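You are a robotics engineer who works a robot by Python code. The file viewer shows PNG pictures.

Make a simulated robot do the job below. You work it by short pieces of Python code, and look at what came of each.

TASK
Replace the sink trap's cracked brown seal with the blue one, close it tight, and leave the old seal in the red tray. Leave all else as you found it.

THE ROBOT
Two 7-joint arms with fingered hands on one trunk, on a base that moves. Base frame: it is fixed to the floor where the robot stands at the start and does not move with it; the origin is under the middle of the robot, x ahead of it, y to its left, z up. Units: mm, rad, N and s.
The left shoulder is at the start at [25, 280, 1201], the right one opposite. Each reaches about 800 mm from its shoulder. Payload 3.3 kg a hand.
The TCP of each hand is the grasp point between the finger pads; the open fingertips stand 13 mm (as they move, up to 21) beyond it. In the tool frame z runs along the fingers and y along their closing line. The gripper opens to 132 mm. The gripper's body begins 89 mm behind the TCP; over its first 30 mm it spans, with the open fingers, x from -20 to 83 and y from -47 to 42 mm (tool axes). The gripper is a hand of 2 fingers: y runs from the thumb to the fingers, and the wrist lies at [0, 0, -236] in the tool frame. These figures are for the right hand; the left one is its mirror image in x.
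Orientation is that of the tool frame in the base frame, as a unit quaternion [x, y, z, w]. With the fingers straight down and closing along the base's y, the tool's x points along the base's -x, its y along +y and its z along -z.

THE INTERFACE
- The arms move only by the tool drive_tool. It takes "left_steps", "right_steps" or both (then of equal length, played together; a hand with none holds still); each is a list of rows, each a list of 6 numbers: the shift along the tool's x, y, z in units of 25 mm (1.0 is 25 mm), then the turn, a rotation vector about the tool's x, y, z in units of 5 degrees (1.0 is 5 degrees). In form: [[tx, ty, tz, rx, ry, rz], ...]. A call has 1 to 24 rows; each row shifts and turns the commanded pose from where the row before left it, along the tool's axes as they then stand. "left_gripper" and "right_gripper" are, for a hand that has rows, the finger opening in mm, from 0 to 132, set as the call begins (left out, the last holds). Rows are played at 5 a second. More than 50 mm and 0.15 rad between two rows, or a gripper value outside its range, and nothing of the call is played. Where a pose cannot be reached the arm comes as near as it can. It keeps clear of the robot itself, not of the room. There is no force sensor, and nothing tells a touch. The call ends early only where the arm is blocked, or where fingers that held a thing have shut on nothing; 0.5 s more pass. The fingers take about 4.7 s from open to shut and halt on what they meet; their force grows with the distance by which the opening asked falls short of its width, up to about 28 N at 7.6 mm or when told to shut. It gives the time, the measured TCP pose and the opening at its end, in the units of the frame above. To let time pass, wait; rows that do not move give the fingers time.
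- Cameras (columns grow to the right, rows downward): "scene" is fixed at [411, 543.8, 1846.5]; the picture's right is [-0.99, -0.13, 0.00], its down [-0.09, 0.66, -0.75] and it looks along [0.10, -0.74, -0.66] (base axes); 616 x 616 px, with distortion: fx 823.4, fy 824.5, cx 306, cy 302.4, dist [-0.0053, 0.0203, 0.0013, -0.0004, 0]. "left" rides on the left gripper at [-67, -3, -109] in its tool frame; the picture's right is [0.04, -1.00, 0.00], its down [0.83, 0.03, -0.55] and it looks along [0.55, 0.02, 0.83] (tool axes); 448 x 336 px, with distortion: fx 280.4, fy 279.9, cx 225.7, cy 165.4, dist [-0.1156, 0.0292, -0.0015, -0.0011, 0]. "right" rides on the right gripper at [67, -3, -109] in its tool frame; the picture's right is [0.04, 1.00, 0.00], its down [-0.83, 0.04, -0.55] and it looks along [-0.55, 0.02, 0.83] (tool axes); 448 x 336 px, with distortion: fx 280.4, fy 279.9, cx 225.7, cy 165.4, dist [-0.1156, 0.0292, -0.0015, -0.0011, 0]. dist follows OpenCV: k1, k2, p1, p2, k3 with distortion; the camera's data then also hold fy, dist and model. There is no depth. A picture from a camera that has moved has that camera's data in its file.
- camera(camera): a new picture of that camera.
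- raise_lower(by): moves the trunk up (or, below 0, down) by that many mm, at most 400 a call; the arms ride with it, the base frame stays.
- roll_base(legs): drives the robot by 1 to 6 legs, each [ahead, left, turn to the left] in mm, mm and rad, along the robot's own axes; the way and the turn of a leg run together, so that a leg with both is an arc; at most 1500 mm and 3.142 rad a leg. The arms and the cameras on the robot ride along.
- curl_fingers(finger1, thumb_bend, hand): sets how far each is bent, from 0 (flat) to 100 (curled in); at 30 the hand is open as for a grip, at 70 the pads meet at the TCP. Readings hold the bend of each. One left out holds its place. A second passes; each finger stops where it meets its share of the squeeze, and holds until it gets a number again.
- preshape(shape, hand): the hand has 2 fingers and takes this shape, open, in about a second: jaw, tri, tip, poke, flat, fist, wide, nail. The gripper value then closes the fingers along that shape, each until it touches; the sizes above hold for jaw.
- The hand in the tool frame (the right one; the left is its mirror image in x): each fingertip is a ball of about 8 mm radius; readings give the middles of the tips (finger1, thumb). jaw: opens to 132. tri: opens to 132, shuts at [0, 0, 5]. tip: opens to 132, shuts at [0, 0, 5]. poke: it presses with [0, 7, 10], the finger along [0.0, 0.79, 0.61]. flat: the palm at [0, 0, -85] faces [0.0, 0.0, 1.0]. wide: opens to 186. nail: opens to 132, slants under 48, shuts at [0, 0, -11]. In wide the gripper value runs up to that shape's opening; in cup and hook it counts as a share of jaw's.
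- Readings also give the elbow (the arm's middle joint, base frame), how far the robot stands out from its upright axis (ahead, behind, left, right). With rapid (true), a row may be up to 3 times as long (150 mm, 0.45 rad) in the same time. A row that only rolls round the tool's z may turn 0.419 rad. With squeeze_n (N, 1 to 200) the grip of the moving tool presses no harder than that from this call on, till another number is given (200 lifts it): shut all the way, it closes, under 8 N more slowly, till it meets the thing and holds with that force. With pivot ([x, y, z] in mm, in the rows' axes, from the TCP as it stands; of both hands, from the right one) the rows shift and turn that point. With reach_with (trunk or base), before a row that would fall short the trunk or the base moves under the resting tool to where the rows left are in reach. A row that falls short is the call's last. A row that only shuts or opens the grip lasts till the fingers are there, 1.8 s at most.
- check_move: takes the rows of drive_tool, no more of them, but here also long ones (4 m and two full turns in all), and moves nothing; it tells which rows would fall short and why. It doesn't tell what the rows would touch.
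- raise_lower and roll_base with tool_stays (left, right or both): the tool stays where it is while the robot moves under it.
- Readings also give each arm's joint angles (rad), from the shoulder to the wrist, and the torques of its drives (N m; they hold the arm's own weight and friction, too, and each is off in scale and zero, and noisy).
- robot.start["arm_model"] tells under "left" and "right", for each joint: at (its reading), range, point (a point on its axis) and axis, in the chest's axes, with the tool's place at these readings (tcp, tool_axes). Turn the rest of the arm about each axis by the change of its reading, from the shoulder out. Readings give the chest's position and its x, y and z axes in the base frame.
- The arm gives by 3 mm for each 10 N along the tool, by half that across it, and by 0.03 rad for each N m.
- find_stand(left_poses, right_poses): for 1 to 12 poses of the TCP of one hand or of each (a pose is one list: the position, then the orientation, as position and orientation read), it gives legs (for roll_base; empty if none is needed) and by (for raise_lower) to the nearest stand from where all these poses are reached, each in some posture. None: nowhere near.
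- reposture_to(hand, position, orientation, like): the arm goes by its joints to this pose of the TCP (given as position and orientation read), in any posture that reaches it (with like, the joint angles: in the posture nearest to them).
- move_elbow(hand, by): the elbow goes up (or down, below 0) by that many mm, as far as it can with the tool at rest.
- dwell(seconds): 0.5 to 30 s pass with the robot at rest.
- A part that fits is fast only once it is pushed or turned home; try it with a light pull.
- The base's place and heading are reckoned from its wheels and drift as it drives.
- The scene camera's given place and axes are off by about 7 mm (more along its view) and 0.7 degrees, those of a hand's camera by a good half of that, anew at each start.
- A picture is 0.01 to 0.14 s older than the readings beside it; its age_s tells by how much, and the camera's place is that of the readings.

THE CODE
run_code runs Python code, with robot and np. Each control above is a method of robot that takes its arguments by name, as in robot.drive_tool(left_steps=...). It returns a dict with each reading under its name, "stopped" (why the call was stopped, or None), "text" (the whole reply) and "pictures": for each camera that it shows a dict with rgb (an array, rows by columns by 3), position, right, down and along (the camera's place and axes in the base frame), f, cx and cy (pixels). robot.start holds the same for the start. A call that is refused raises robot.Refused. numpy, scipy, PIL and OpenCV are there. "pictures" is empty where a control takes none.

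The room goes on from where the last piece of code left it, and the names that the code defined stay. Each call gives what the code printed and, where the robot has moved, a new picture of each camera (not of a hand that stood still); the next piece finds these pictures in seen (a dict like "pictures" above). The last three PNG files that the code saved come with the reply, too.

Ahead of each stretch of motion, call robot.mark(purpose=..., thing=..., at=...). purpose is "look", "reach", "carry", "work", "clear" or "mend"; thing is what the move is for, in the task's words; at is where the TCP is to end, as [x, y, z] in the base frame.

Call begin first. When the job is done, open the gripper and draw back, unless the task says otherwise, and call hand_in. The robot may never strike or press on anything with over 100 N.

Request:
begin()

```text
The code runs in /workdir/runs/start0.
clock: 0.0
left_position: [282.3, -28.7, 1174.5]
left_orientation: [0.0, 1.0, 0.001, 0.0]
left_grip_width: 131.8
left_shape: jaw
left_bend: [30.0, 30.0]
left_fingertips: [[-0.1, 73.9, 4.6], [-0.2, -75.1, 5.2]]
left_joint angles: [2.653, -0.312, -1.803, 1.23, -1.389, 1.133, -1.614]
left_joint torques: [7.45, 8.39, 2.26, -3.95, 0.13, 0.05, -0.04]
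left_elbow: [161.5, 164.3, 1431.6]
right_position: [315.3, -442.3, 1171.9]
right_orientation: [0.0, 1.0, 0.0, 0.001]
right_grip_width: 132.2
right_shape: jaw
right_bend: [30.0, 30.0]
right_fingertips: [[0.7, 74.1, 5.3], [0.1, -73.8, 4.9]]
right_joint angles: [-0.154, 2.559, 0.326, 1.655, -1.461, 0.958, 0.408]
right_joint torques: [6.73, 7.03, 4.15, -2.95, -0.04, 0.09, -0.04]
right_elbow: [94.0, -432.2, 1441.6]
trunk travel left (down, up): [-482.0, 279.0]
robot x, y, heading: [-1.7, -0.3, 0.003]
stands out: [374.0, 280.0, 343.0, 526.0]
chest position: [9.5, -2.3, 1200.4]
chest axes: [[0.9996, 0.0001, -0.0267], [0.0, 1.0, 0.0021], [0.0267, -0.0021, 0.9996]]
at 0 s; pictures: scene, right, left
```

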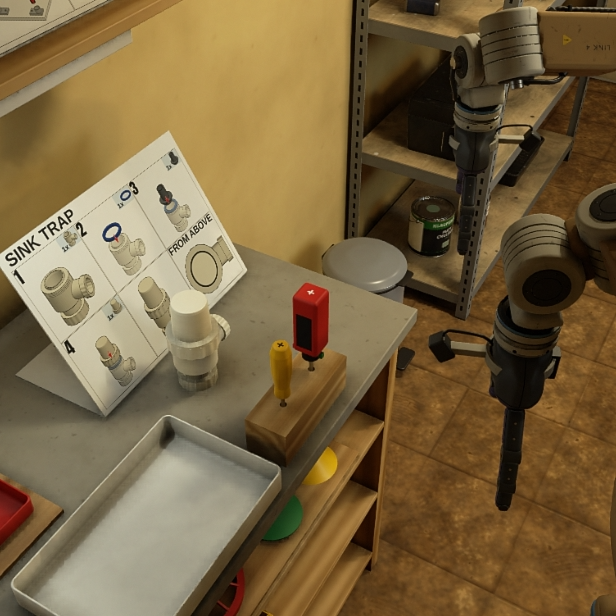

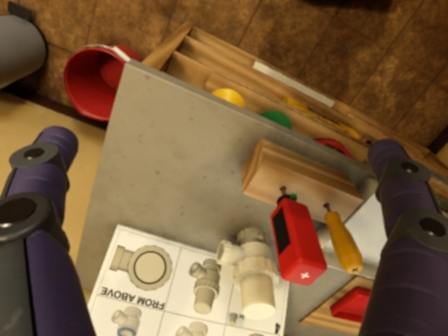

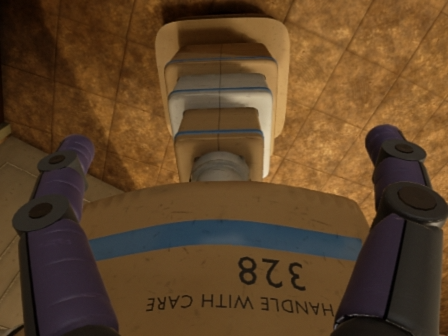

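```python
import numpy as np, cv2
from PIL import Image
print(robot.start.keys())
P=robot.start['pictures']
for k,v in P.items():
    print(k,{a:(b if a!='rgb' else b.shape) for a,b in v.items()})
def save(img,name,box=None,s=3):
    if box is not None:
        x0,y0,x1,y1=box; img=img[y0:y1,x0:x1]
    Image.fromarray(cv2.resize(img,None,fx=s,fy=s,interpolation=cv2.INTER_CUBIC)).save(name)
save(P['scene']['rgb'],'a.png',(0,110,270,430),4)
save(P['scene']['rgb'],'b.png',None,2)
save(P['right']['rgb'],'c.png',None,3)
print(robot.start['arm_model'])
```

```text
dict_keys(['stopped', 'text', 'clock', 'left_position', 'left_orientation', 'left_grip_width', 'left_shape', 'left_bend', 'left_fingertips', 'left_joint angles', 'left_joint torques', 'left_elbow', 'right_position', 'right_orientation', 'right_grip_width', 'right_shape', 'right_bend', 'right_fingertips', 'right_joint angles', 'right_joint torques', 'right_elbow', 'trunk travel left (down, up)', 'robot x, y, heading', 'stands out', 'chest position', 'chest axes', 'pictures', 'arm_model'])
scene {'position': array([ 411. ,  543.8, 1846.5]), 'right': array([-0.991 , -0.1336,  0.    ]), 'down': array([-0.0888,  0.659 , -0.7469]), 'along': array([ 0.0998, -0.7402, -0.6649]), 'f': 823.4, 'cx': 306.0, 'cy': 302.4, 'fy': 824.5, 'dist': array([-0.0053,  0.0203,  0.0013, -0.0004,  0.    ]), 'model': 'radial', 'age_s': 0.09, 'rgb': (616, 616, 3)}
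right {'position': array([ 249.6, -444.4, 1279. ]), 'right': array([-4.29e-02,  9.99e-01, -1.00e-04]), 'down': array([0.833 , 0.0359, 0.5521]), 'along': array([ 0.5516,  0.0236, -0.8337]), 'f': 280.4, 'cx': 225.7, 'cy': 165.4, 'fy': 279.9, 'dist': array([-0.1156,  0.0292, -0.0015, -0.0011,  0.    ]), 'model': 'radial', 'age_s': 0.028, 'rgb': (336, 448, 3)}
left {'position': array([ 350.1,  -30.4, 1282.1]), 'right': array([-3.950e-02, -9.993e-01, -9.000e-04]), 'down': array([-0.832 ,  0.0324,  0.5539]), 'along': array([-0.5534,  0.0227, -0.8326]), 'f': 280.4, 'cx': 225.7, 'cy': 165.4, 'fy': 279.9, 'dist': array([-0.1156,  0.0292, -0.0015, -0.0011,  0.    ]), 'model': 'radial', 'age_s': 0.055, 'rgb': (336, 448, 3)}
{'left': {'at': [2.65342, -0.31259, -1.80362, 1.23046, -1.38876, 1.13359, -1.6146], 'range': [[-1.15192, 2.96706], [-0.40143, 2.56563], [-2.56563, 2.56563], [0.03491, 2.51327], [-1.46608, 1.46608], [-2.00713, 2.00713], [-3.00197, 3.00197]], 'point': [[16.8, 216.7, 0.4], [16.8, 282.8, 0.3], [55.6, 256.1, 73.9], [148.0, 167.5, 235.0], [200.6, -25.1, 247.6], [265.5, -22.3, 219.4], [267.0, -22.5, 164.4]], 'axis': [[-0.0001, -1.0, 0.0021], [-0.8844, 0.001, 0.4667], [-0.4441, 0.3057, -0.8422], [0.8937, 0.2186, -0.3919], [-0.3972, -0.0212, -0.9175], [-0.0436, 0.999, -0.0041], [-0.0284, 0.0029, 0.9996]], 'slides': [False, False, False, False, False, False, False], 'tcp': [272.2, -23.0, -16.8], 'tool_axes': [[-0.9996, 0.0001, -0.0284], [0.0002, 1.0, -0.0029], [0.0284, -0.0029, -0.9996]]}, 'right': {'at': [-0.15341, 2.55865, 0.32655, 1.65457, -1.46014, 0.95871, 0.40893], 'range': [[-1.15192, 2.96706], [-0.40143, 2.56563], [-2.56563, 2.56563], [0.03491, 2.51327], [-1.46608, 1.46608], [-2.00713, 2.00713], [-3.00197, 3.00197]], 'point': [[16.8, -211.6, 1.3], [16.8, -277.6, 1.5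], [27.7, -325.6, 73.7], [80.5, -429.8, 243.1], [274.3, -382.8, 259.1], [298.5, -436.0, 219.2], [300.1, -436.2, 164.3]], 'axis': [[-0.0001, -1.0, 0.0021], [-0.9887, 0.0004, 0.1501], [0.1253, -0.5487, 0.8266], [-0.2388, 0.792, 0.5619], [0.2054, -0.5244, 0.8263], [0.9169, 0.3983, 0.0249], [0.0285, -0.0032, -0.9996]], 'slides': [False, False, False, False, False, False, False], 'tcp': [305.3, -436.8, -17.0], 'tool_axes': [[-0.9996, -0.0008, -0.0285], [-0.0007, 1.0, -0.0032], [0.0285, -0.0032, -0.9996]]}}
at 0 s; pictures: a.png, b.png, c.png
```

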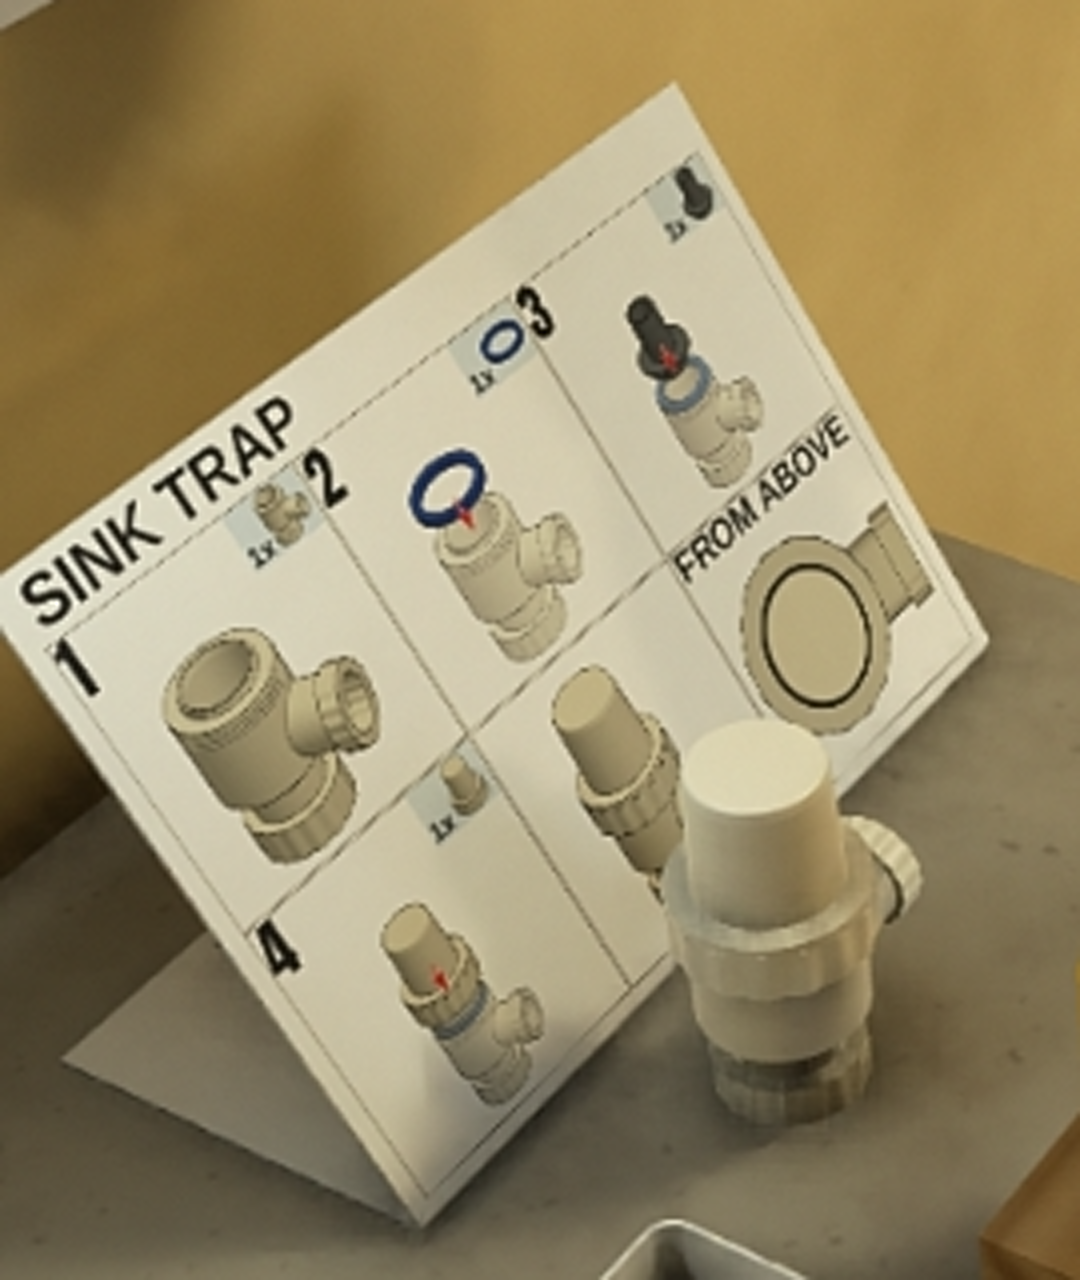

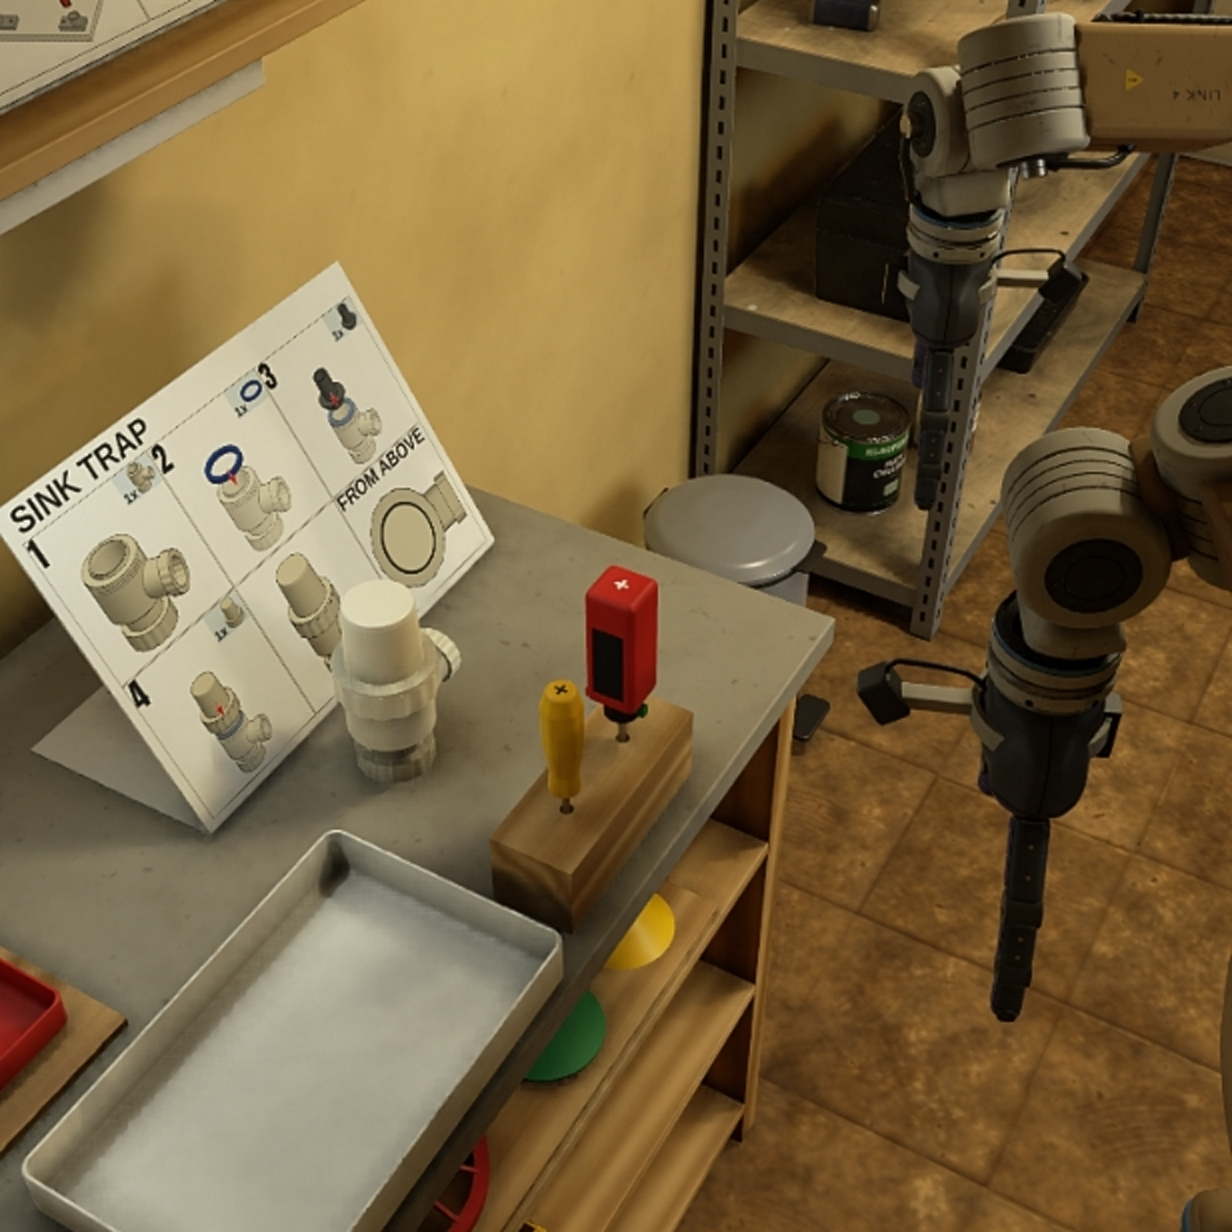

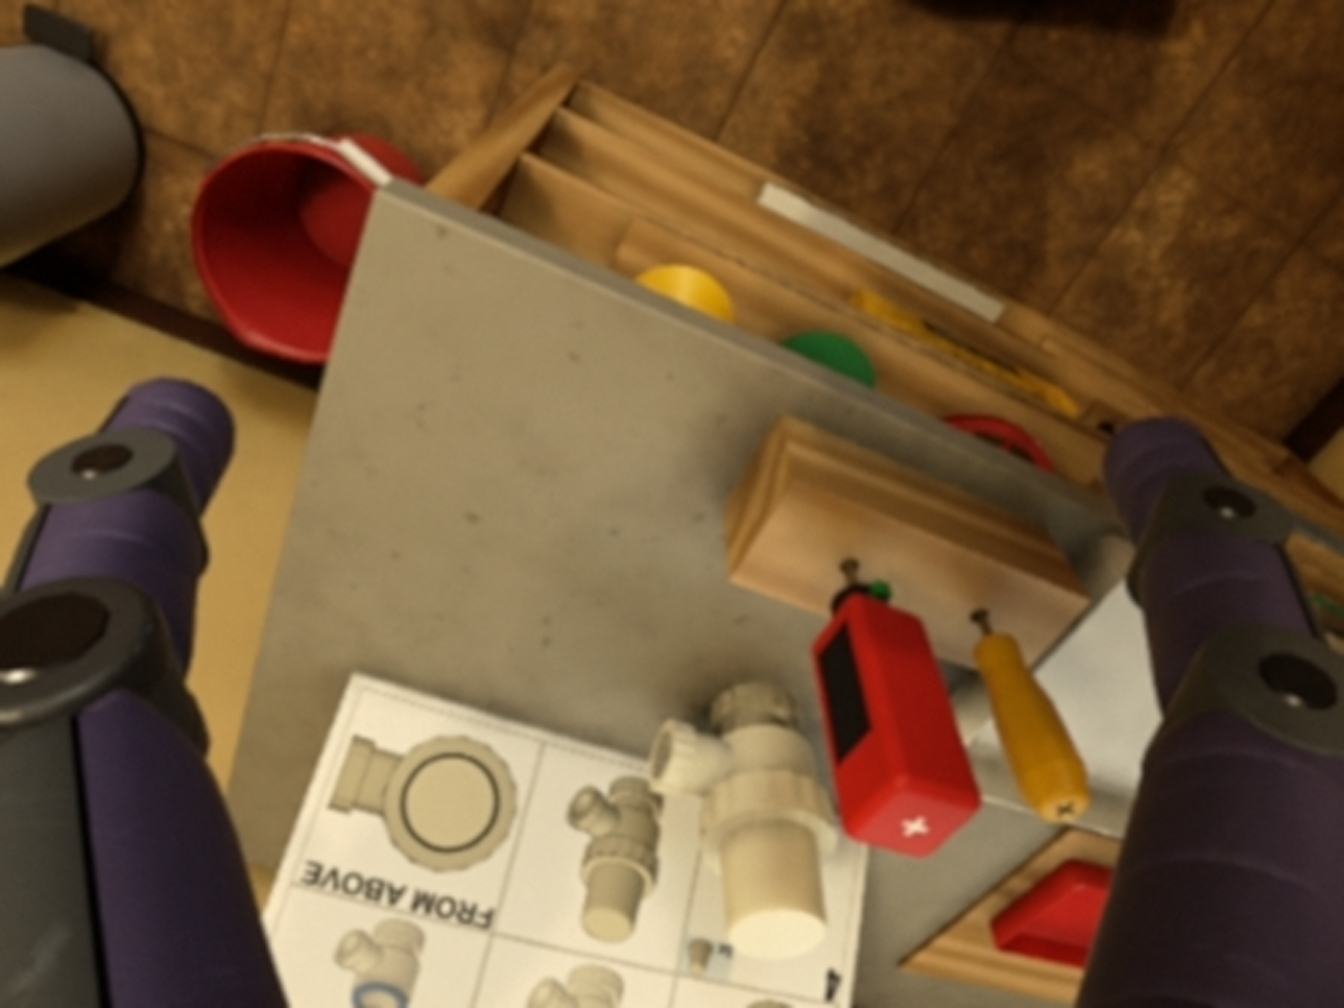

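```python
from scipy.spatial.transform import Rotation as R
np.set_printoptions(precision=3,suppress=True,linewidth=160)
def Kof(c): return np.array([[c['f'],0,c['cx']],[0,c.get('fy',c['f']),c['cy']],[0,0,1.]])
def Rof(c): return np.array([c['right'],c['down'],c['along']],float).T
def ray(c,uv):
    p=cv2.undistortPoints(np.array([[uv]],float),Kof(c),np.array(c['dist'],float))[0,0]
    d=Rof(c)@np.array([p[0],p[1],1.]); return np.array(c['position'],float),d/np.linalg.norm(d)
def proj(c,X):
    X=np.atleast_2d(np.array(X,float)); Y=(X-np.array(c['position']))@Rof(c)
    return cv2.projectPoints(Y,np.zeros(3),np.zeros(3),Kof(c),np.array(c['dist'],float))[0][:,0]
def tri(obs):
    A=np.zeros((3,3));b=np.zeros(3);rs=[]
    for c,uv in obs:
        o,d=ray(c,uv);M=np.eye(3)-np.outer(d,d);A+=M;b+=M@o;rs.append((o,M))
    X=np.linalg.solve(A,b); return X,[round(float(np.linalg.norm(M@(X-o))),1) for o,M in rs]
def onz(c,uv,z):
    o,d=ray(c,uv); return o+d*(z-o[2])/d[2]
S0=P['scene'];R0=P['right']
for n,a,b in [('corner',(416.5,310),(126,63)),('traptop',(189,301.5),(259,310)),('redplus',(311,292),(305,275.5)),('yellow',(280.5,345),(355,269)),('card br',(247,270),(118,224.5)),('block far right',(346.5,356),(260,150)),('board corner',(63,511),(300,321))]:
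    print(n,tri([(S0,a),(R0,b)]))
save(S0['rgb'],'a.png',(150,275,250,405),8)
save(R0['rgb'],'b.png',(200,210,310,336),8)
save(S0['rgb'],'c.png',(0,0,200,130),5)
```

```text
corner (array([ 359.684, -598.453,  826.482]), [0.4, 0.4])
traptop (array([ 715.221, -362.771, 1020.2  ]), [6.4, 6.4])
redplus (array([ 525.498, -337.039, 1081.497]), [5.3, 5.3])
yellow (array([ 556.65 , -254.027, 1051.337]), [4.2, 4.2])
card br (array([ 689.705, -654.105,  849.572]), [8.1, 8.1])
block far right (array([ 468.619, -382.838,  905.384]), [2.5, 2.5])
board corner (array([ 906.635, -163.412,  869.48 ]), [95.6, 95.6])
at 0 s; pictures: a.png, b.png, c.png
```

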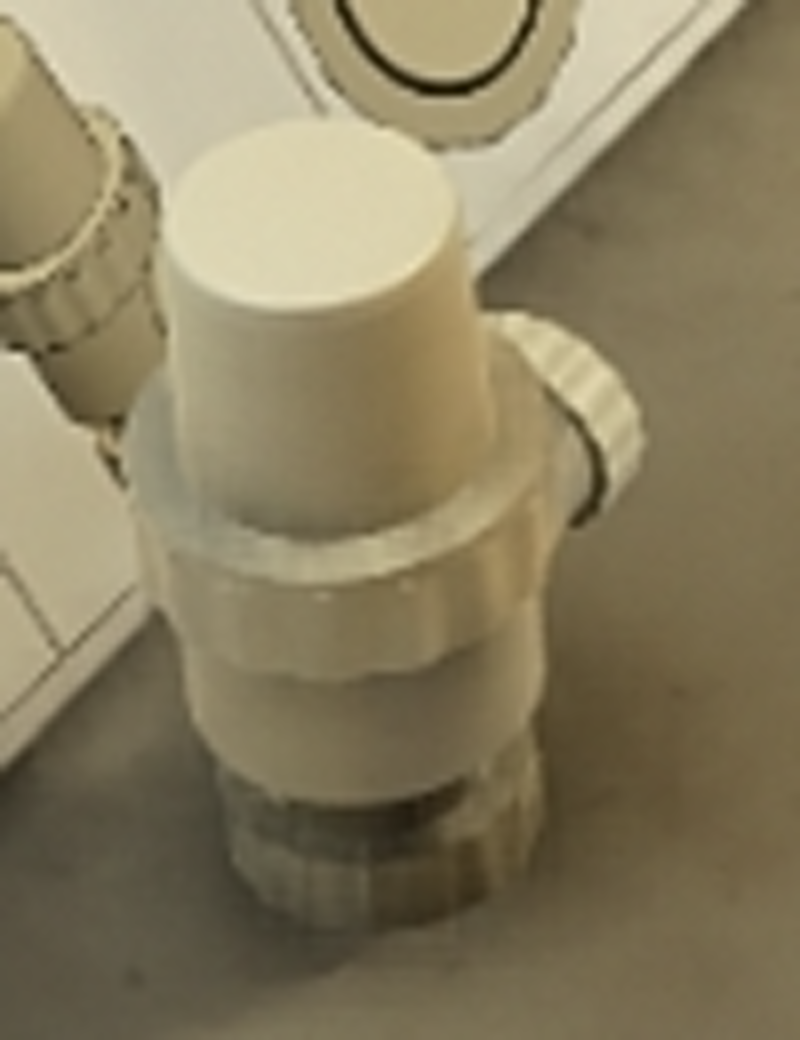

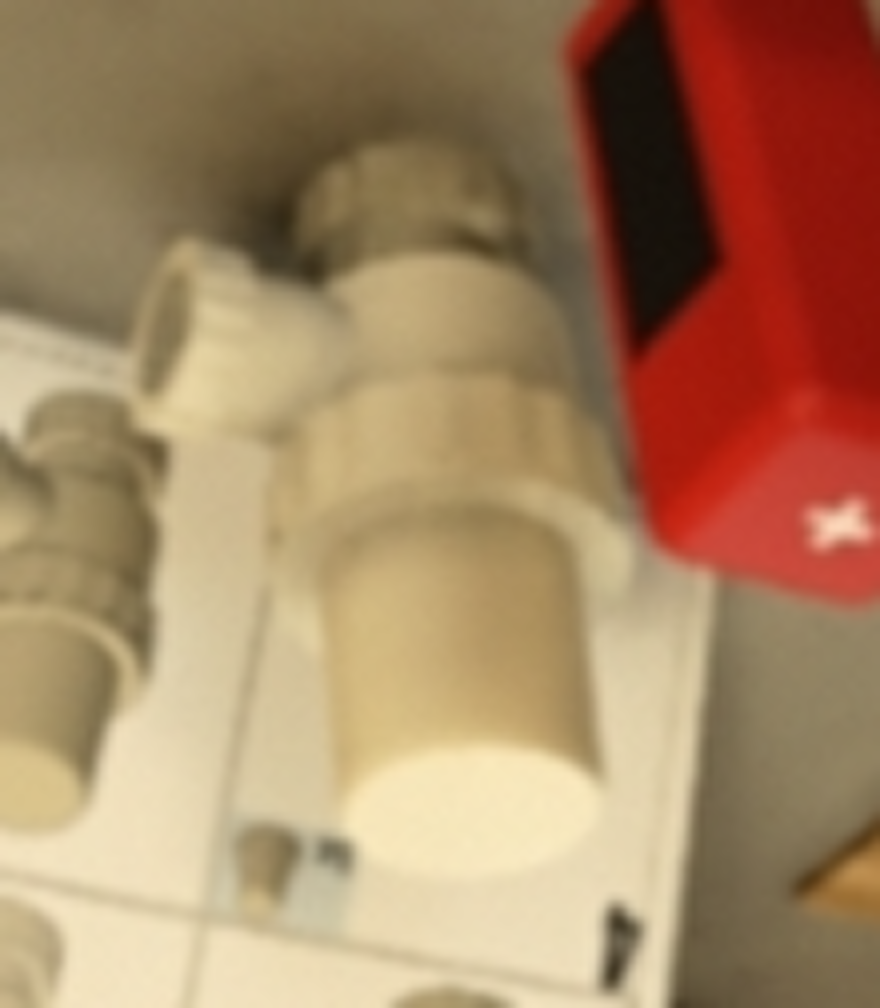

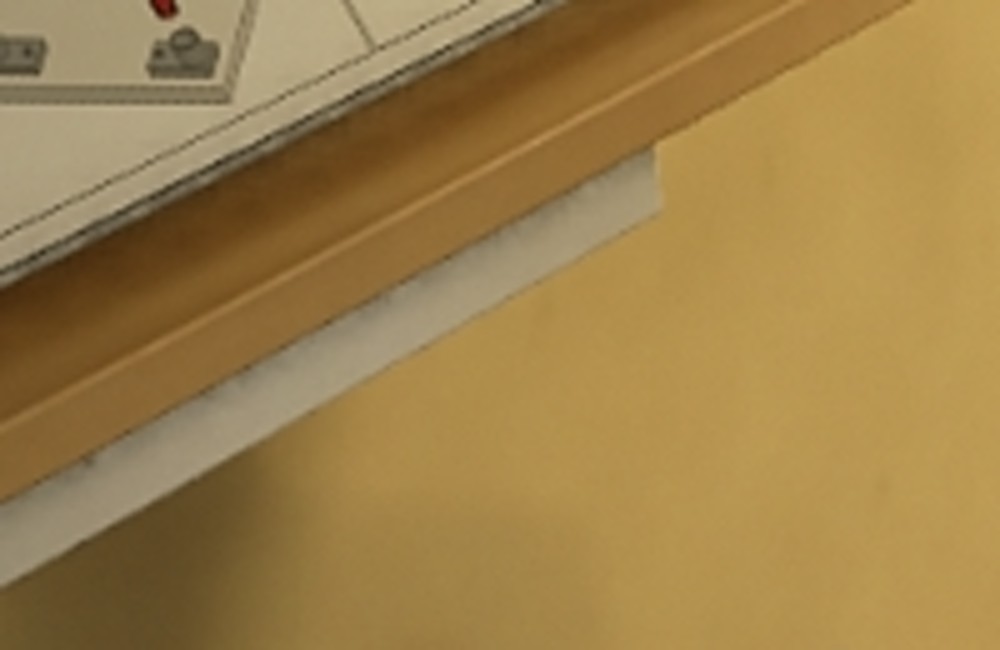

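```python
def topdown(c,z,x0,x1,y0,y1,s=1.0,grid=100):
    xs=np.arange(x1,x0,-1/s); ys=np.arange(y1,y0,-1/s)
    X,Y=np.meshgrid(xs,ys,indexing='ij')
    Pw=np.stack([X,Y,np.full_like(X,z)],-1).reshape(-1,3)
    Yc=(Pw-np.array(c['position']))@Rof(c)
    uv=proj(c,Pw).astype(np.float32)
    bad=(Yc[:,2]<10)|(np.hypot(Yc[:,0],Yc[:,1])>1.4*Yc[:,2]); uv[bad]=-10
    uv=uv.reshape(X.shape+(2,))
    im=cv2.remap(c['rgb'],uv[...,0],uv[...,1],cv2.INTER_CUBIC).copy()
    if grid:
        for x in np.arange(np.ceil(x0/grid)*grid,x1,grid):
            r=int((x1-x)*s); cv2.line(im,(0,r),(im.shape[1],r),(0,255,255),1); cv2.putText(im,str(int(x)),(2,r-2),0,0.45,(0,255,255),1)
        for y in np.arange(np.ceil(y0/grid)*grid,y1,grid):
            q=int((y1-y)*s); cv2.line(im,(q,0),(q,im.shape[0]),(0,255,255),1); cv2.putText(im,str(int(y)),(q+2,12),0,0.45,(0,255,255),1)
    return im
Image.fromarray(topdown(S0,845,200,1300,-900,500,0.9)).save('a.png')
Image.fromarray(topdown(R0,845,200,1300,-900,500,0.9)).save('b.png')
save(P['left']['rgb'],'c.png',None,2)
```

```text
at 0 s; pictures: a.png, b.png, c.png
```

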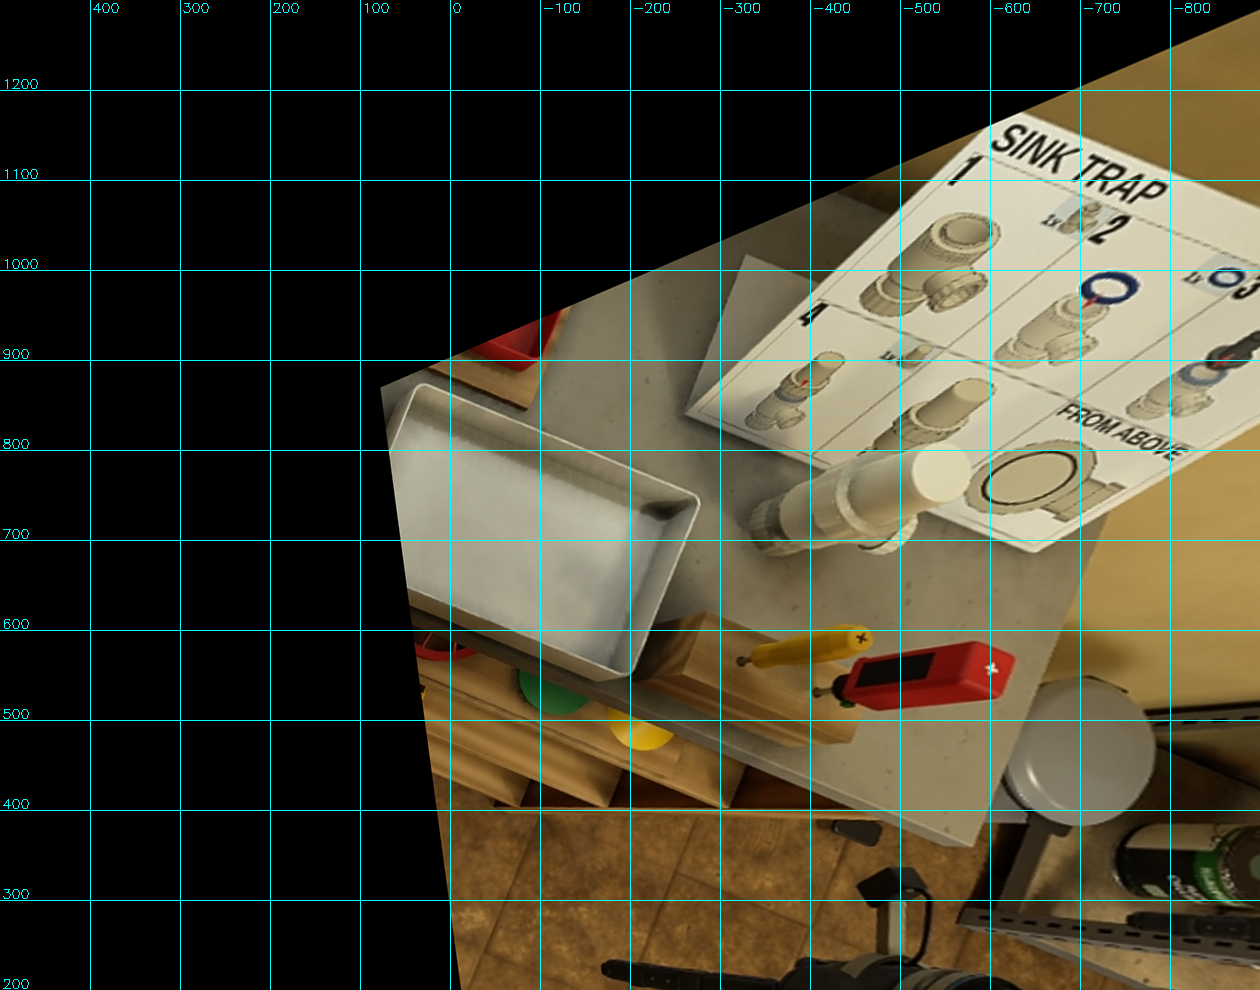

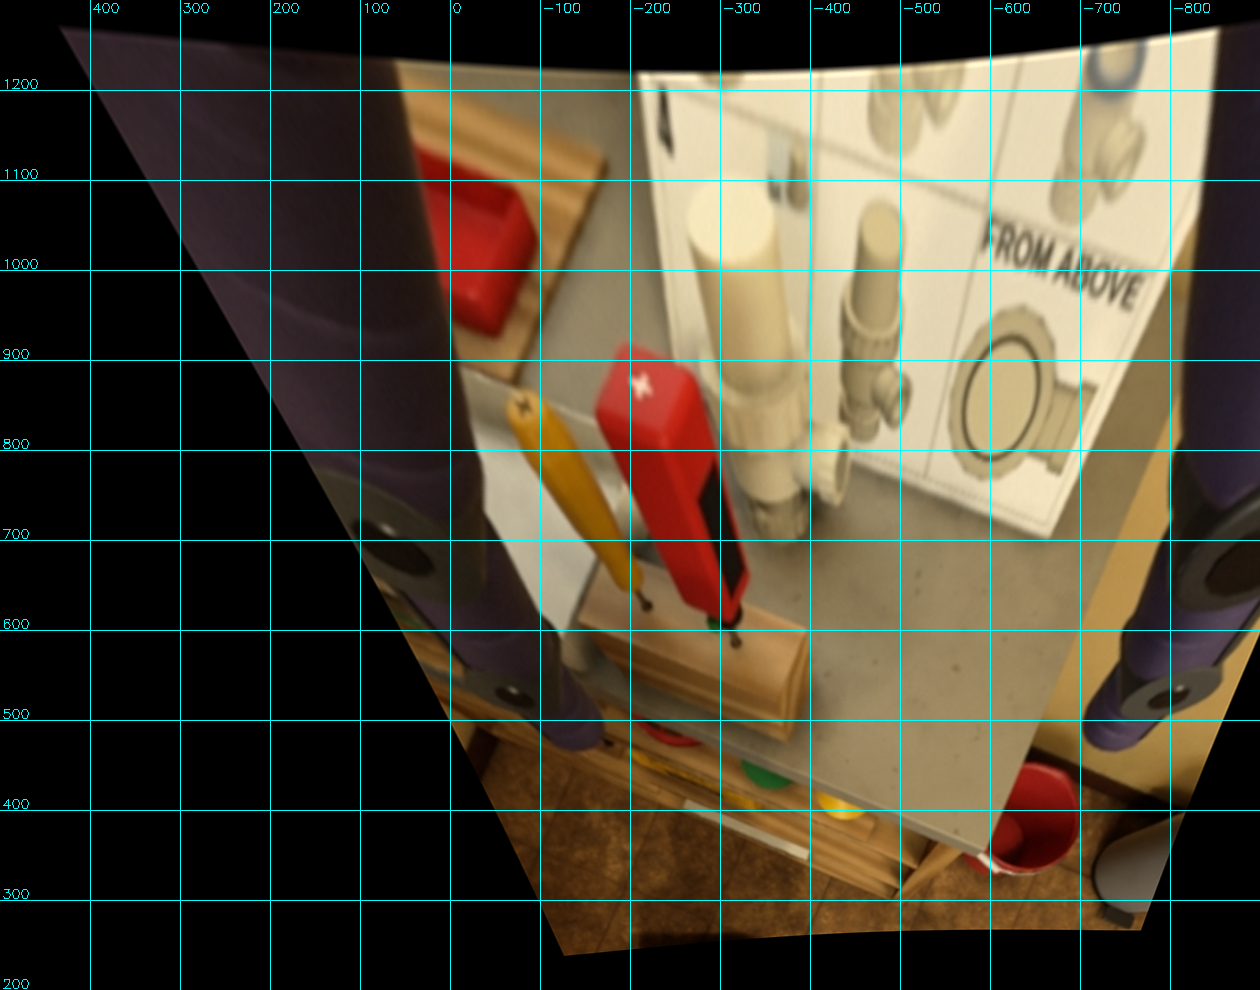

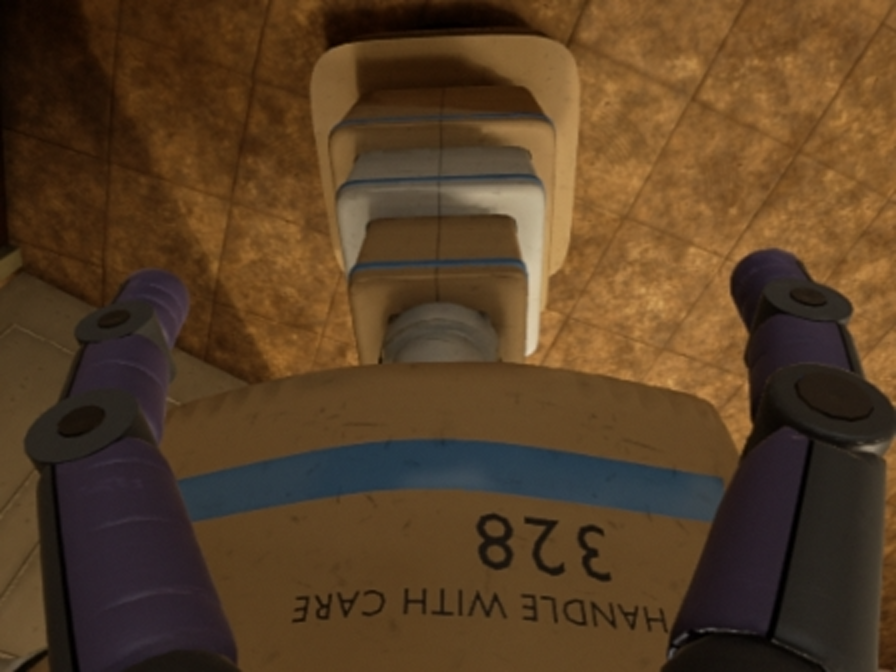

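```python
a=onz(R0,(128,60),845);b=onz(R0,(365,171),845);print(a,b,np.degrees(np.arctan2(*(b-a)[:2])))
a=onz(S0,(416,310),845);b=onz(S0,(290,470),845);print(a,b,np.degrees(np.arctan2(*(b-a)[:2])))
a=onz(S0,(105,416),845);b=onz(S0,(247,270),845);print('card',a,b,np.degrees(np.arctan2(*(a-b)[:2])))
th=np.radians(-22.5)
N=np.array([np.cos(th),np.sin(th),0]);U=np.array([-np.sin(th),np.cos(th),0]);Z=np.array([0,0,1.])
def nu(p): return np.array([p@N,p@U,p[2]])
def W(n,u,z): return n*N+u*U+z*Z
def onn(c,uv,n):
    o,d=ray(c,uv); return o+d*(n-o@N)/(d@N)
print('back edge',nu(onz(S0,(10,322),845)))
print('wall/floor',nu(onz(R0,(50,102),0)))
print('corner',nu(onz(S0,(416,310),845)))
print('pedal',nu(onz(S0,(405,358),20)),'post',nu(onz(S0,(463,317),0)))
print('bucket',nu(onz(R0,(100,47),260)))
for n in (900,950,1000,1050,1100,1150,1200):
    print(n,'shelf edge',nu(onn(S0,(0,100),n)),nu(onn(S0,(182,0),n)),'strip',nu(onn(S0,(132,42),n)))
L0=P['left']
for uv in [(160,22),(285,22),(290,120),(165,120)]: print('base',onz(L0,uv,200))
print('card top',nu(onn(S0,(169,131),1020)),nu(onn(S0,(169,131),1050)), nu(onz(S0,(247,270),845)), nu(onz(S0,(105,416),845)),nu(onz(S0,(16,374),845)))
for uv in [(167,414),(283,468),(10,585)]: print('tray',nu(onz(S0,uv,880)))
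print('trap',nu(np.array([718,-362,1020.])),'red drv',nu(np.array([525,-337,1081.])),'yel',nu(np.array([557,-254,1051.])))
AM=robot.start['arm_model']
def fk(h,q,allp=False):
    m=AM[h];Rm=np.eye(3);t=np.zeros(3);pts=[];axs=[]
    for i in range(7):
        p=np.array(m['point'][i]);ax=np.array(m['axis'][i]);ax=ax/np.linalg.norm(ax)
        pts.append(Rm@p+t);axs.append(Rm@ax)
        Ri=R.from_rotvec(ax*(q[i]-m['at'][i])).as_matrix()
        t=Rm@(p-Ri@p)+t;Rm=Rm@Ri
    pos=Rm@np.array(m['tcp'])+t;Ro=Rm@np.array(m['tool_axes']).T
    return (pos,Ro,np.array(pts),np.array(axs)) if allp else (pos,Ro)
print(fk('left',robot.start['left_joint angles'],True))
```

```text
[ 350.975 -588.636  845.   ] [ 538.427 -161.421  845.   ] 23.690787149738657
[ 361.151 -577.3    845.   ] [ 534.857 -196.606  845.   ] 24.526512460660417
card [ 840.709 -260.96   845.   ] [ 685.671 -648.359  845.   ] 21.811473955242885
back edge [1166.881   -2.696  845.   ]
wall/floor [1194.645 -906.83     0.   ]
corner [ 554.584 -395.149  845.   ]
pedal [  807.452 -1044.505    20.   ] post [  728.966 -1331.936     0.   ]
bucket [ 745.938 -641.603  260.   ]
900 shelf edge [ 900.      98.559 1396.531] [ 900.    -245.508 1393.979] strip [ 900.   -131.46 1376.3 ]
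950 shelf edge [ 950.      60.041 1365.643] [ 950.    -307.645 1362.916] strip [ 950.    -185.768 1344.023]
1000 shelf edge [1000.      21.522 1334.755] [1000.    -369.782 1331.852] strip [1000.    -240.076 1311.746]
1050 shelf edge [1050.     -16.996 1303.867] [1050.    -431.919 1300.789] strip [1050.    -294.384 1279.47 ]
1100 shelf edge [1100.     -55.515 1272.979] [1100.    -494.056 1269.726] strip [1100.    -348.692 1247.193]
1150 shelf edge [1150.     -94.033 1242.091] [1150.    -556.193 1238.663] strip [1150.    -403.    1214.916]
1200 shelf edge [1200.    -132.552 1211.203] [1200.   -618.33 1207.6 ] strip [1200.    -457.308 1182.64 ]
base [250.96  207.469 200.   ]
base [ 233.502 -235.587  200.   ]
base [-149.639 -281.121  200.   ]
base [-129.378  245.472  200.   ]
card top [1020.    -322.236 1112.592] [1050.    -356.958 1086.64 ] [ 881.593 -336.611  845.   ] [876.579  80.629 845.   ] [1065.001   84.743  845.   ]
tray [772.428  50.091 880.   ]
tray [566.008  47.339 880.   ]
tray [771.712 377.654 880.   ]
trap [ 801.877  -59.678 1020.   ] red drv [ 614.001 -110.439 1081.   ] yel [ 611.802  -21.511 1051.   ]
(array([272.311, -23.111, -16.617]), array([[-1.   , -0.001,  0.028],
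       [-0.001,  1.   , -0.004],
       [-0.028, -0.004, -1.   ]]), array([[ 16.8  , 216.7  ,   0.4  ],
       [ 16.8  , 282.8  ,   0.3  ],
       [ 55.638, 256.149,  73.898],
       [148.115, 167.655, 235.012],
       [200.708, -24.934, 247.818],
       [265.593, -22.155, 219.581],
       [267.097, -22.415, 164.582]]), array([[-0.   , -1.   ,  0.002],
       [-0.884,  0.001,  0.467],
       [-0.445,  0.305, -0.842],
       [ 0.893,  0.218, -0.393],
       [-0.398, -0.022, -0.917],
       [-0.044,  0.999, -0.005],
       [-0.028,  0.004,  1.   ]]))
at 0 s; pictures: none, as the robot has not moved
```

```python
th=np.radians(-23)
N=np.array([np.cos(th),np.sin(th),0]);U=np.array([-np.sin(th),np.cos(th),0])
for q4 in (0.035,0.2,0.4,0.6,0.8,1.0,1.23,1.6,2.0,2.5):
    q=list(AM['left']['at']);q[3]=q4
    p,Ro,pts,ax=fk('left',q,True);
    ds=[]
    for q5 in (-1.4,0,1.4):
        q[4]=q5;p,Ro,pts,ax=fk('left',q,True);ds.append(np.linalg.norm(pts[5]-pts[1]))
    print(q4,np.array(ds),np.linalg.norm(pts[4]-pts[1]))
print('outlet',nu(tri([(S0,(222,326)),(R0,(220.5,252))])[0]),nu(onz(R0,(220.5,252),912)),nu(onz(R0,(259,311),1020)))
def quat(Rm): return R.from_matrix(Rm).as_quat()
def Rdown(yaw):  # fingers down; tool x at angle yaw (base)
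    x=np.array([np.cos(yaw),np.sin(yaw),0]);z=-Z;return np.array([x,np.cross(z,x),z]).T
def Rside(head,tilt,hand='right'):
    h=np.array([np.cos(head),np.sin(head),0]);z=h*np.cos(tilt)-Z*np.sin(tilt);up=h*np.sin(tilt)+Z*np.cos(tilt)
    x=up if hand=='right' else -up
    return np.array([x,np.cross(z,x),z]).T
def pose(p,Rm): return [float(v) for v in list(p)+list(quat(Rm))]
T=np.array([718,-362,0.])
for nm,l,r in [('L top',[pose(T+Z*z,Rdown(th)) for z in (960,1100)],None),
  ('R top',None,[pose(T+Z*z,Rdown(th+np.pi)) for z in (960,1100)]),
  ('L top R side',[pose(T+Z*z,Rdown(th)) for z in (960,1100)],[pose(T+Z*908,Rside(th+np.radians(80),np.radians(15)))]),
  ('L top R side60',[pose(T+Z*z,Rdown(th)) for z in (960,1100)],[pose(T+Z*908,Rside(th+np.radians(50),np.radians(15)))]),
  ('R top L side',[pose(T+Z*908,Rside(th-np.radians(55),np.radians(15),'left'))],[pose(T+Z*z,Rdown(th+np.pi)) for z in (960,1100)]),
  ]:
    kw={}
    if l: kw['left_poses']=l
    if r: kw['right_poses']=r
    print(nm,robot.find_stand(**kw)['text'])
```

```text
0.035 [506.914 560.933 507.064] 490.12971386809426
0.2 [509.198 562.895 509.347] 492.5185539962142
0.4 [507.526 560.149 507.673] 491.0813696236085
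0.6 [501.01  551.815 501.151] 484.91310821578264
0.8 [489.723 537.976 489.857] 474.08223416965325
1.0 [473.795 518.773 473.92 ] 458.709848982496
1.23 [449.984 490.309 450.095] 435.64570213797043
1.6 [400.312 431.16  400.393] 387.3557424507126
2.0 [333.149 350.816 333.189] 321.7715195880504
2.5 [235.996 231.388 235.966] 226.1142473781329
outlet [ 801.75  -127.776  912.224] [ 815.762 -126.729  912.   ] [ 814.836  -49.658 1020.   ]
L top legs: [[225.0, -150.0, 0.0], [0.0, 0.0, -1.047]]
by: 0.0
R top legs: [[300.0, 0.0, 0.0]]
by: 0.0
L top R side legs: None
by: None
L top R side60 legs: None
by: None
R top L side legs: None
by: None
at 0 s; pictures: scene
```

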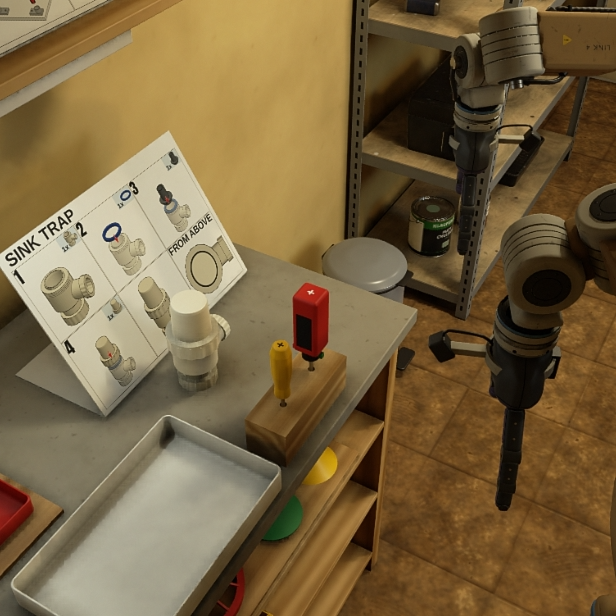

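```python
from scipy.optimize import least_squares
def rot(ax,a):
    K=np.array([[0,-ax[2],ax[1]],[ax[2],0,-ax[0]],[-ax[1],ax[0],0]]);return np.eye(3)+np.sin(a)*K+(1-np.cos(a))*K@K
AMn={h:dict(p=np.array(AM[h]['point']),a=np.array([np.array(v)/np.linalg.norm(v) for v in AM[h]['axis']]),at=np.array(AM[h]['at']),tcp=np.array(AM[h]['tcp']),R=R.from_matrix(np.array(AM[h]['tool_axes']).T).as_matrix(),rg=np.array(AM[h]['range'])) for h in AM}
def fk(h,q,allp=False):
    m=AMn[h];Rm=np.eye(3);t=np.zeros(3);pts=[];axs=[]
    for i in range(7):
        p=m['p'][i];ax=m['a'][i]
        pts.append(Rm@p+t);axs.append(Rm@ax)
        Ri=rot(ax,q[i]-m['at'][i]);t=Rm@(p-Ri@p)+t;Rm=Rm@Ri
    pos=Rm@m['tcp']+t;Ro=Rm@m['R']
    return (pos,Ro,np.array(pts),np.array(axs)) if allp else (pos,Ro)
def ik(h,p,Rm,q0,it=60,marg=0.03):
    q=np.array(q0,float);lo=AMn[h]['rg'][:,0]+marg;hi=AMn[h]['rg'][:,1]-marg;q=np.clip(q,lo,hi)
    for _ in range(it):
        pos,Ro,pts,ax=fk(h,q,True)
        e=np.r_[p-pos,200*cv2.Rodrigues(Rm@Ro.T)[0].ravel()]
        if np.linalg.norm(e)<0.3: break
        J=np.vstack([np.cross(ax,pos-pts).T,200*ax.T])
        free=np.ones(7,bool)
        for k in range(3):
            Jf=J*free;dq=Jf.T@np.linalg.solve(Jf@Jf.T+150*np.eye(6),e)
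            blk=((q<=lo+1e-6)&(dq<0))|((q>=hi-1e-6)&(dq>0))
            if not blk.any(): break
            free&=~blk
        q=np.clip(q+dq*min(1,0.4/(np.abs(dq).max()+1e-9)),lo,hi)
    return q,np.linalg.norm(e)
def chest_at(n,u,hd,z=1200.4):
    Rc=rot(Z,hd)@rot(np.array([0,1,0]),0.0267);return W(n,u,z)+rot(Z,hd)@np.array([11.2,-2,0]),Rc
rng=np.random.default_rng(0)
def ikw(h,ch,p,Rm,seeds=8,q0=None):
    c,Rc=ch;out=[]
    for s in range(seeds):
        qs=q0 if (s==0 and q0 is not None) else rng.uniform(AMn[h]['rg'][:,0],AMn[h]['rg'][:,1])
        q,e=ik(h,Rc.T@(p-c),Rc.T@Rm,qs);out.append((e,q))
    return sorted(out,key=lambda t:t[0])
def show(h,ch,sol):
    for e,q in sol:
        if e<1:
            pts=fk(h,q,True)[2];print('  ',q,'elbow',nu(ch[0]+ch[1]@pts[3]).round(),'j5',nu(ch[0]+ch[1]@pts[4]).round())
    if sol[0][0]>=1: print('   short',sol[0][0])
for (n,u,hd,z) in [(280,-150,0,1200),(280,-200,0,1200)]:
    ch=chest_at(n,u,th+hd,z);print(n,u,hd,z)
    print(' L');show('left',ch,ikw('left',ch,T+Z*1000,Rdown(th)))
    for hh in (50,75):
        print(' R',hh);show('right',ch,ikw('right',ch,T+Z*908,Rside(th+np.radians(hh),np.radians(15))))
for nm,l,r in [
  ('L top R side60',[pose(T+Z*z,Rdown(th)) for z in (1020,)],[pose(T+Z*908,Rside(th+np.radians(50),np.radians(15)))]),
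  ('R side60',None,[pose(T+Z*908,Rside(th+np.radians(50),np.radians(15)))]),
  ('R side80',None,[pose(T+Z*908,Rside(th+np.radians(80),np.radians(15)))]),
  ('L side',[pose(T+Z*908,Rside(th-np.radians(55),np.radians(15),'left'))],None),
  ('R top L side',[pose(T+Z*908,Rside(th-np.radians(55),np.radians(15),'left'))],[pose(T+Z*z,Rdown(th+np.pi)) for z in (1020,)]),
  ('L red',[pose(W(900,370,900),Rdown(th))],None),
  ('L far',[pose(W(1000,370,900),Rdown(th))],None),
  ]:
    kw={}
    if l: kw['left_poses']=l
    if r: kw['right_poses']=r
    print(nm,robot.find_stand(**kw)['text'])
```

```text
280 -150 0 1200
 L
   short 39.84210518014525
 R 50
   [ 0.316 -0.364 -0.134  1.36  -0.58  -0.55   1.389] elbow [ 413. -323.  950.] j5 [ 607. -275.  950.]
   [ 1.504 -0.027 -2.513  1.36   0.581 -0.552 -2.877] elbow [ 595. -405. 1152.] j5 [ 647. -293.  994.]
 R 75
   [ 0.795 -0.371  0.585  0.622 -1.107 -0.809  0.995] elbow [ 518. -339. 1019.] j5 [ 701. -322.  940.]
   [ 1.257  0.146 -1.958  0.999  0.237  0.375  2.971] elbow [ 580. -446. 1094.] j5 [ 703. -327.  990.]
   [ 0.795 -0.371  0.586  0.621 -1.107 -0.81   0.993] elbow [ 518. -339. 1019.] j5 [ 701. -322.  940.]
   [ 1.408 -0.371  2.535  0.602  1.128 -0.601 -1.935] elbow [ 576. -339. 1127.] j5 [ 745. -322. 1021.]
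280 -200 0 1200
 L
   [ 1.985 -0.22  -2.536  0.651 -1.169  1.047  0.9  ] elbow [ 577.    2. 1285.] j5 [ 753.  -90. 1272.]
   [ 1.985 -0.22  -2.536  0.651 -1.169  1.047  0.9  ] elbow [ 577.    2. 1285.] j5 [ 753.  -90. 1272.]
 R 50
   [ 0.826  0.027 -1.301  1.246  0.039 -0.325  2.381] elbow [ 523. -460. 1004.] j5 [ 624. -291.  971.]
   [ 0.386 -0.371 -0.333  1.223 -0.381 -0.455  1.421] elbow [ 428. -366.  960.] j5 [ 607. -278.  956.]
 R 75
   [ 1.169  0.    -1.726  0.839  0.016  0.392  2.786] elbow [ 571. -452. 1077.] j5 [ 703. -325.  995.]
   [ 1.314 -0.114 -2.379  0.724  0.576  0.286 -2.868] elbow [ 578. -427. 1102.] j5 [ 707. -333.  982.]
   [ 1.325 -0.14  -2.479  0.693  0.646  0.25  -2.775] elbow [ 578. -422. 1103.] j5 [ 710. -335.  981.]
   [ 0.975 -0.086 -0.956  0.701 -0.631  0.258  2.052] elbow [ 552. -432. 1047.] j5 [ 719. -331. 1002.]
L top R side60 legs: None
by: None
R side60 legs: [[75.0, -75.0, 0.0]]
by: -100.0
R side80 legs: [[150.0, -150.0, 0.0]]
by: -100.0
L side legs: [[225.0, -150.0, 0.0], [0.0, 0.0, -0.262]]
by: -100.0
R top L side legs: None
by: None
L red legs: [[300.0, 0.0, 0.0], [0.0, 0.0, -1.047]]
by: 0.0
L far legs: [[300.0, 0.0, 0.0], [0.0, 0.0, -1.571]]
by: 0.0
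at 0 s; pictures: scene
```

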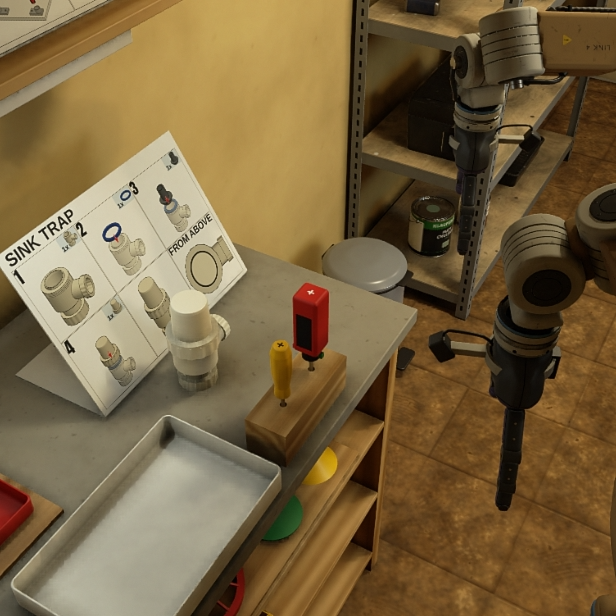

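```python
print('panel foot',nu(onz(R0,(189,21),0)),nu(onz(S0,(372,572),0)),nu(tri([(R0,(189,21)),(S0,(377,568))])[0]))
print('front edge',nu(onz(R0,(128,60),845)),nu(onz(R0,(365,171),845)),nu(onz(S0,(416,310),845)),nu(onz(S0,(290,470),845)))
Image.fromarray(topdown(L0,200,-400,400,-400,400,1.0)).save('a.png')
T=W(806,-55,0)
def best(h,ch,p,Rm,seeds=5,q0=None):
    s=ikw(h,ch,p,Rm,seeds,q0);rg=AMn[h]['rg']
    ok=[(np.minimum(q-rg[:,0],rg[:,1]-q)[:6].min(),q) for e,q in s if e<1]
    return max(ok,key=lambda t:t[0]) if ok else (-s[0][0],s[0][1])
qR=np.array([1.985,-0.22,-2.3,0.8,-1.1,1.05,0.])
for hd,n in [(0,285),(10,262),(20,245),(30,235)]:
    for u in (0,50,100,150,200):
        ch=chest_at(n,u,th+np.radians(hd),1200)
        r=best('right',ch,T+Z*1000,Rdown(th+np.pi),4,qR)
        l=[best('left',ch,T+Z*908,Rside(th-np.radians(a),np.radians(15),'left'),3)[0] for a in (55,70)]
        l2=best('left',ch,W(900,370,900),Rside(th,np.radians(35),'left'),3)[0]
        print(hd,n,u,'R',round(r[0],2),r[1],'L',np.round(l,2),'red',round(l2,2))
```

```text
panel foot [ 580.755 -396.48     0.   ] [ 574.836 -347.349    0.   ] [ 587.359 -401.543  -69.344]
front edge [ 553.072 -404.706  845.   ] [558.697  61.792 845.   ] [ 558.011 -390.295  845.   ] [569.158  28.009 845.   ]
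0 285 0 R -13.37 [ 1.998 -0.371 -2.536  0.643 -0.987  1.069  1.197] L [-1.02  0.55] red 0.3
0 285 50 R -4.89 [ 1.99  -0.293 -2.536  0.646 -1.097  1.063  1.029] L [0.05 0.56] red 0.05
0 285 100 R 0.04 [ 1.934 -0.237 -2.522  0.521 -1.316  1.049  0.733] L [0.44 0.34] red 0.03
0 285 150 R 0.05 [ 1.948 -0.068 -2.336  0.612 -1.417  0.84   0.606] L [0.23 0.03] red 0.93
0 285 200 R 0.04 [ 1.962  0.074 -2.284  0.691 -1.431  0.754  0.536] L [ -4.09 -18.69] red 0.77
10 262 0 R 0.03 [ 1.544 -0.163  0.384  0.173 -1.288 -1.977  0.01 ] L [0.08 0.22] red 0.03
10 262 50 R 0.04 [ 2.095 -0.021 -2.522  0.97  -0.995  0.933  1.2  ] L [ 0.28 -2.13] red 0.87
10 262 100 R 0.03 [ 1.988  0.15  -2.159  0.863 -1.436  0.632  0.814] L [  0.03 -21.73] red -29.22
10 262 150 R 0.03 [ 2.013  0.303 -2.145  0.98  -1.436  0.574  0.773] L [-37.54 -48.92] red 0.51
10 262 200 R 0.03 [ 2.037  0.423 -2.173  1.028 -1.436  0.553  0.694] L [-68.94 -89.21] red 0.29
20 245 0 R 0.03 [ 1.988  0.145 -2.154  0.867 -1.436  0.63   0.998] L [ -7.06 -38.9 ] red -1.48
20 245 50 R 0.03 [ 2.024  0.34  -2.102  1.076 -1.436  0.534  1.013] L [ -34.91 -153.82] red 0.29
20 245 100 R 0.09 [ 2.097  0.481 -2.192  1.232 -1.372  0.539  1.014] L [-58.44 -88.35] red -212.02
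20 245 150 R 0.03 [ 2.108  0.622 -2.162  1.275 -1.434  0.473  0.911] L [ -90.86 -416.25] red 0.15
20 245 200 R 0.04 [ 2.164  0.727 -2.242  1.299 -1.427  0.472  0.813] L [-146.07 -136.33] red -4.01
30 235 0 R 0.03 [ 2.07   0.516 -2.093  1.269 -1.436  0.473  1.2  ] L [ -68.28 -107.85] red -61.11
30 235 50 R 0.17 [ 2.111 -0.234  2.061  1.454  1.276  0.538  2.49 ] L [ -96.75 -120.14] red -56.3
30 235 100 R 0.27 [ 2.204 -0.133  2.146  1.579  1.085  0.599  2.248] L [-113.95 -158.53] red -77.4
30 235 150 R 0.12 [-0.599  2.445  0.259  1.642 -0.942  0.633  1.208] L [-167.26 -190.04] red -49.11
30 235 200 R 0.07 [-0.684  2.159  0.612  1.543 -1.395  0.441  0.902] L [-185.38 -213.32] red -59.31
at 0 s; pictures: a.png
```

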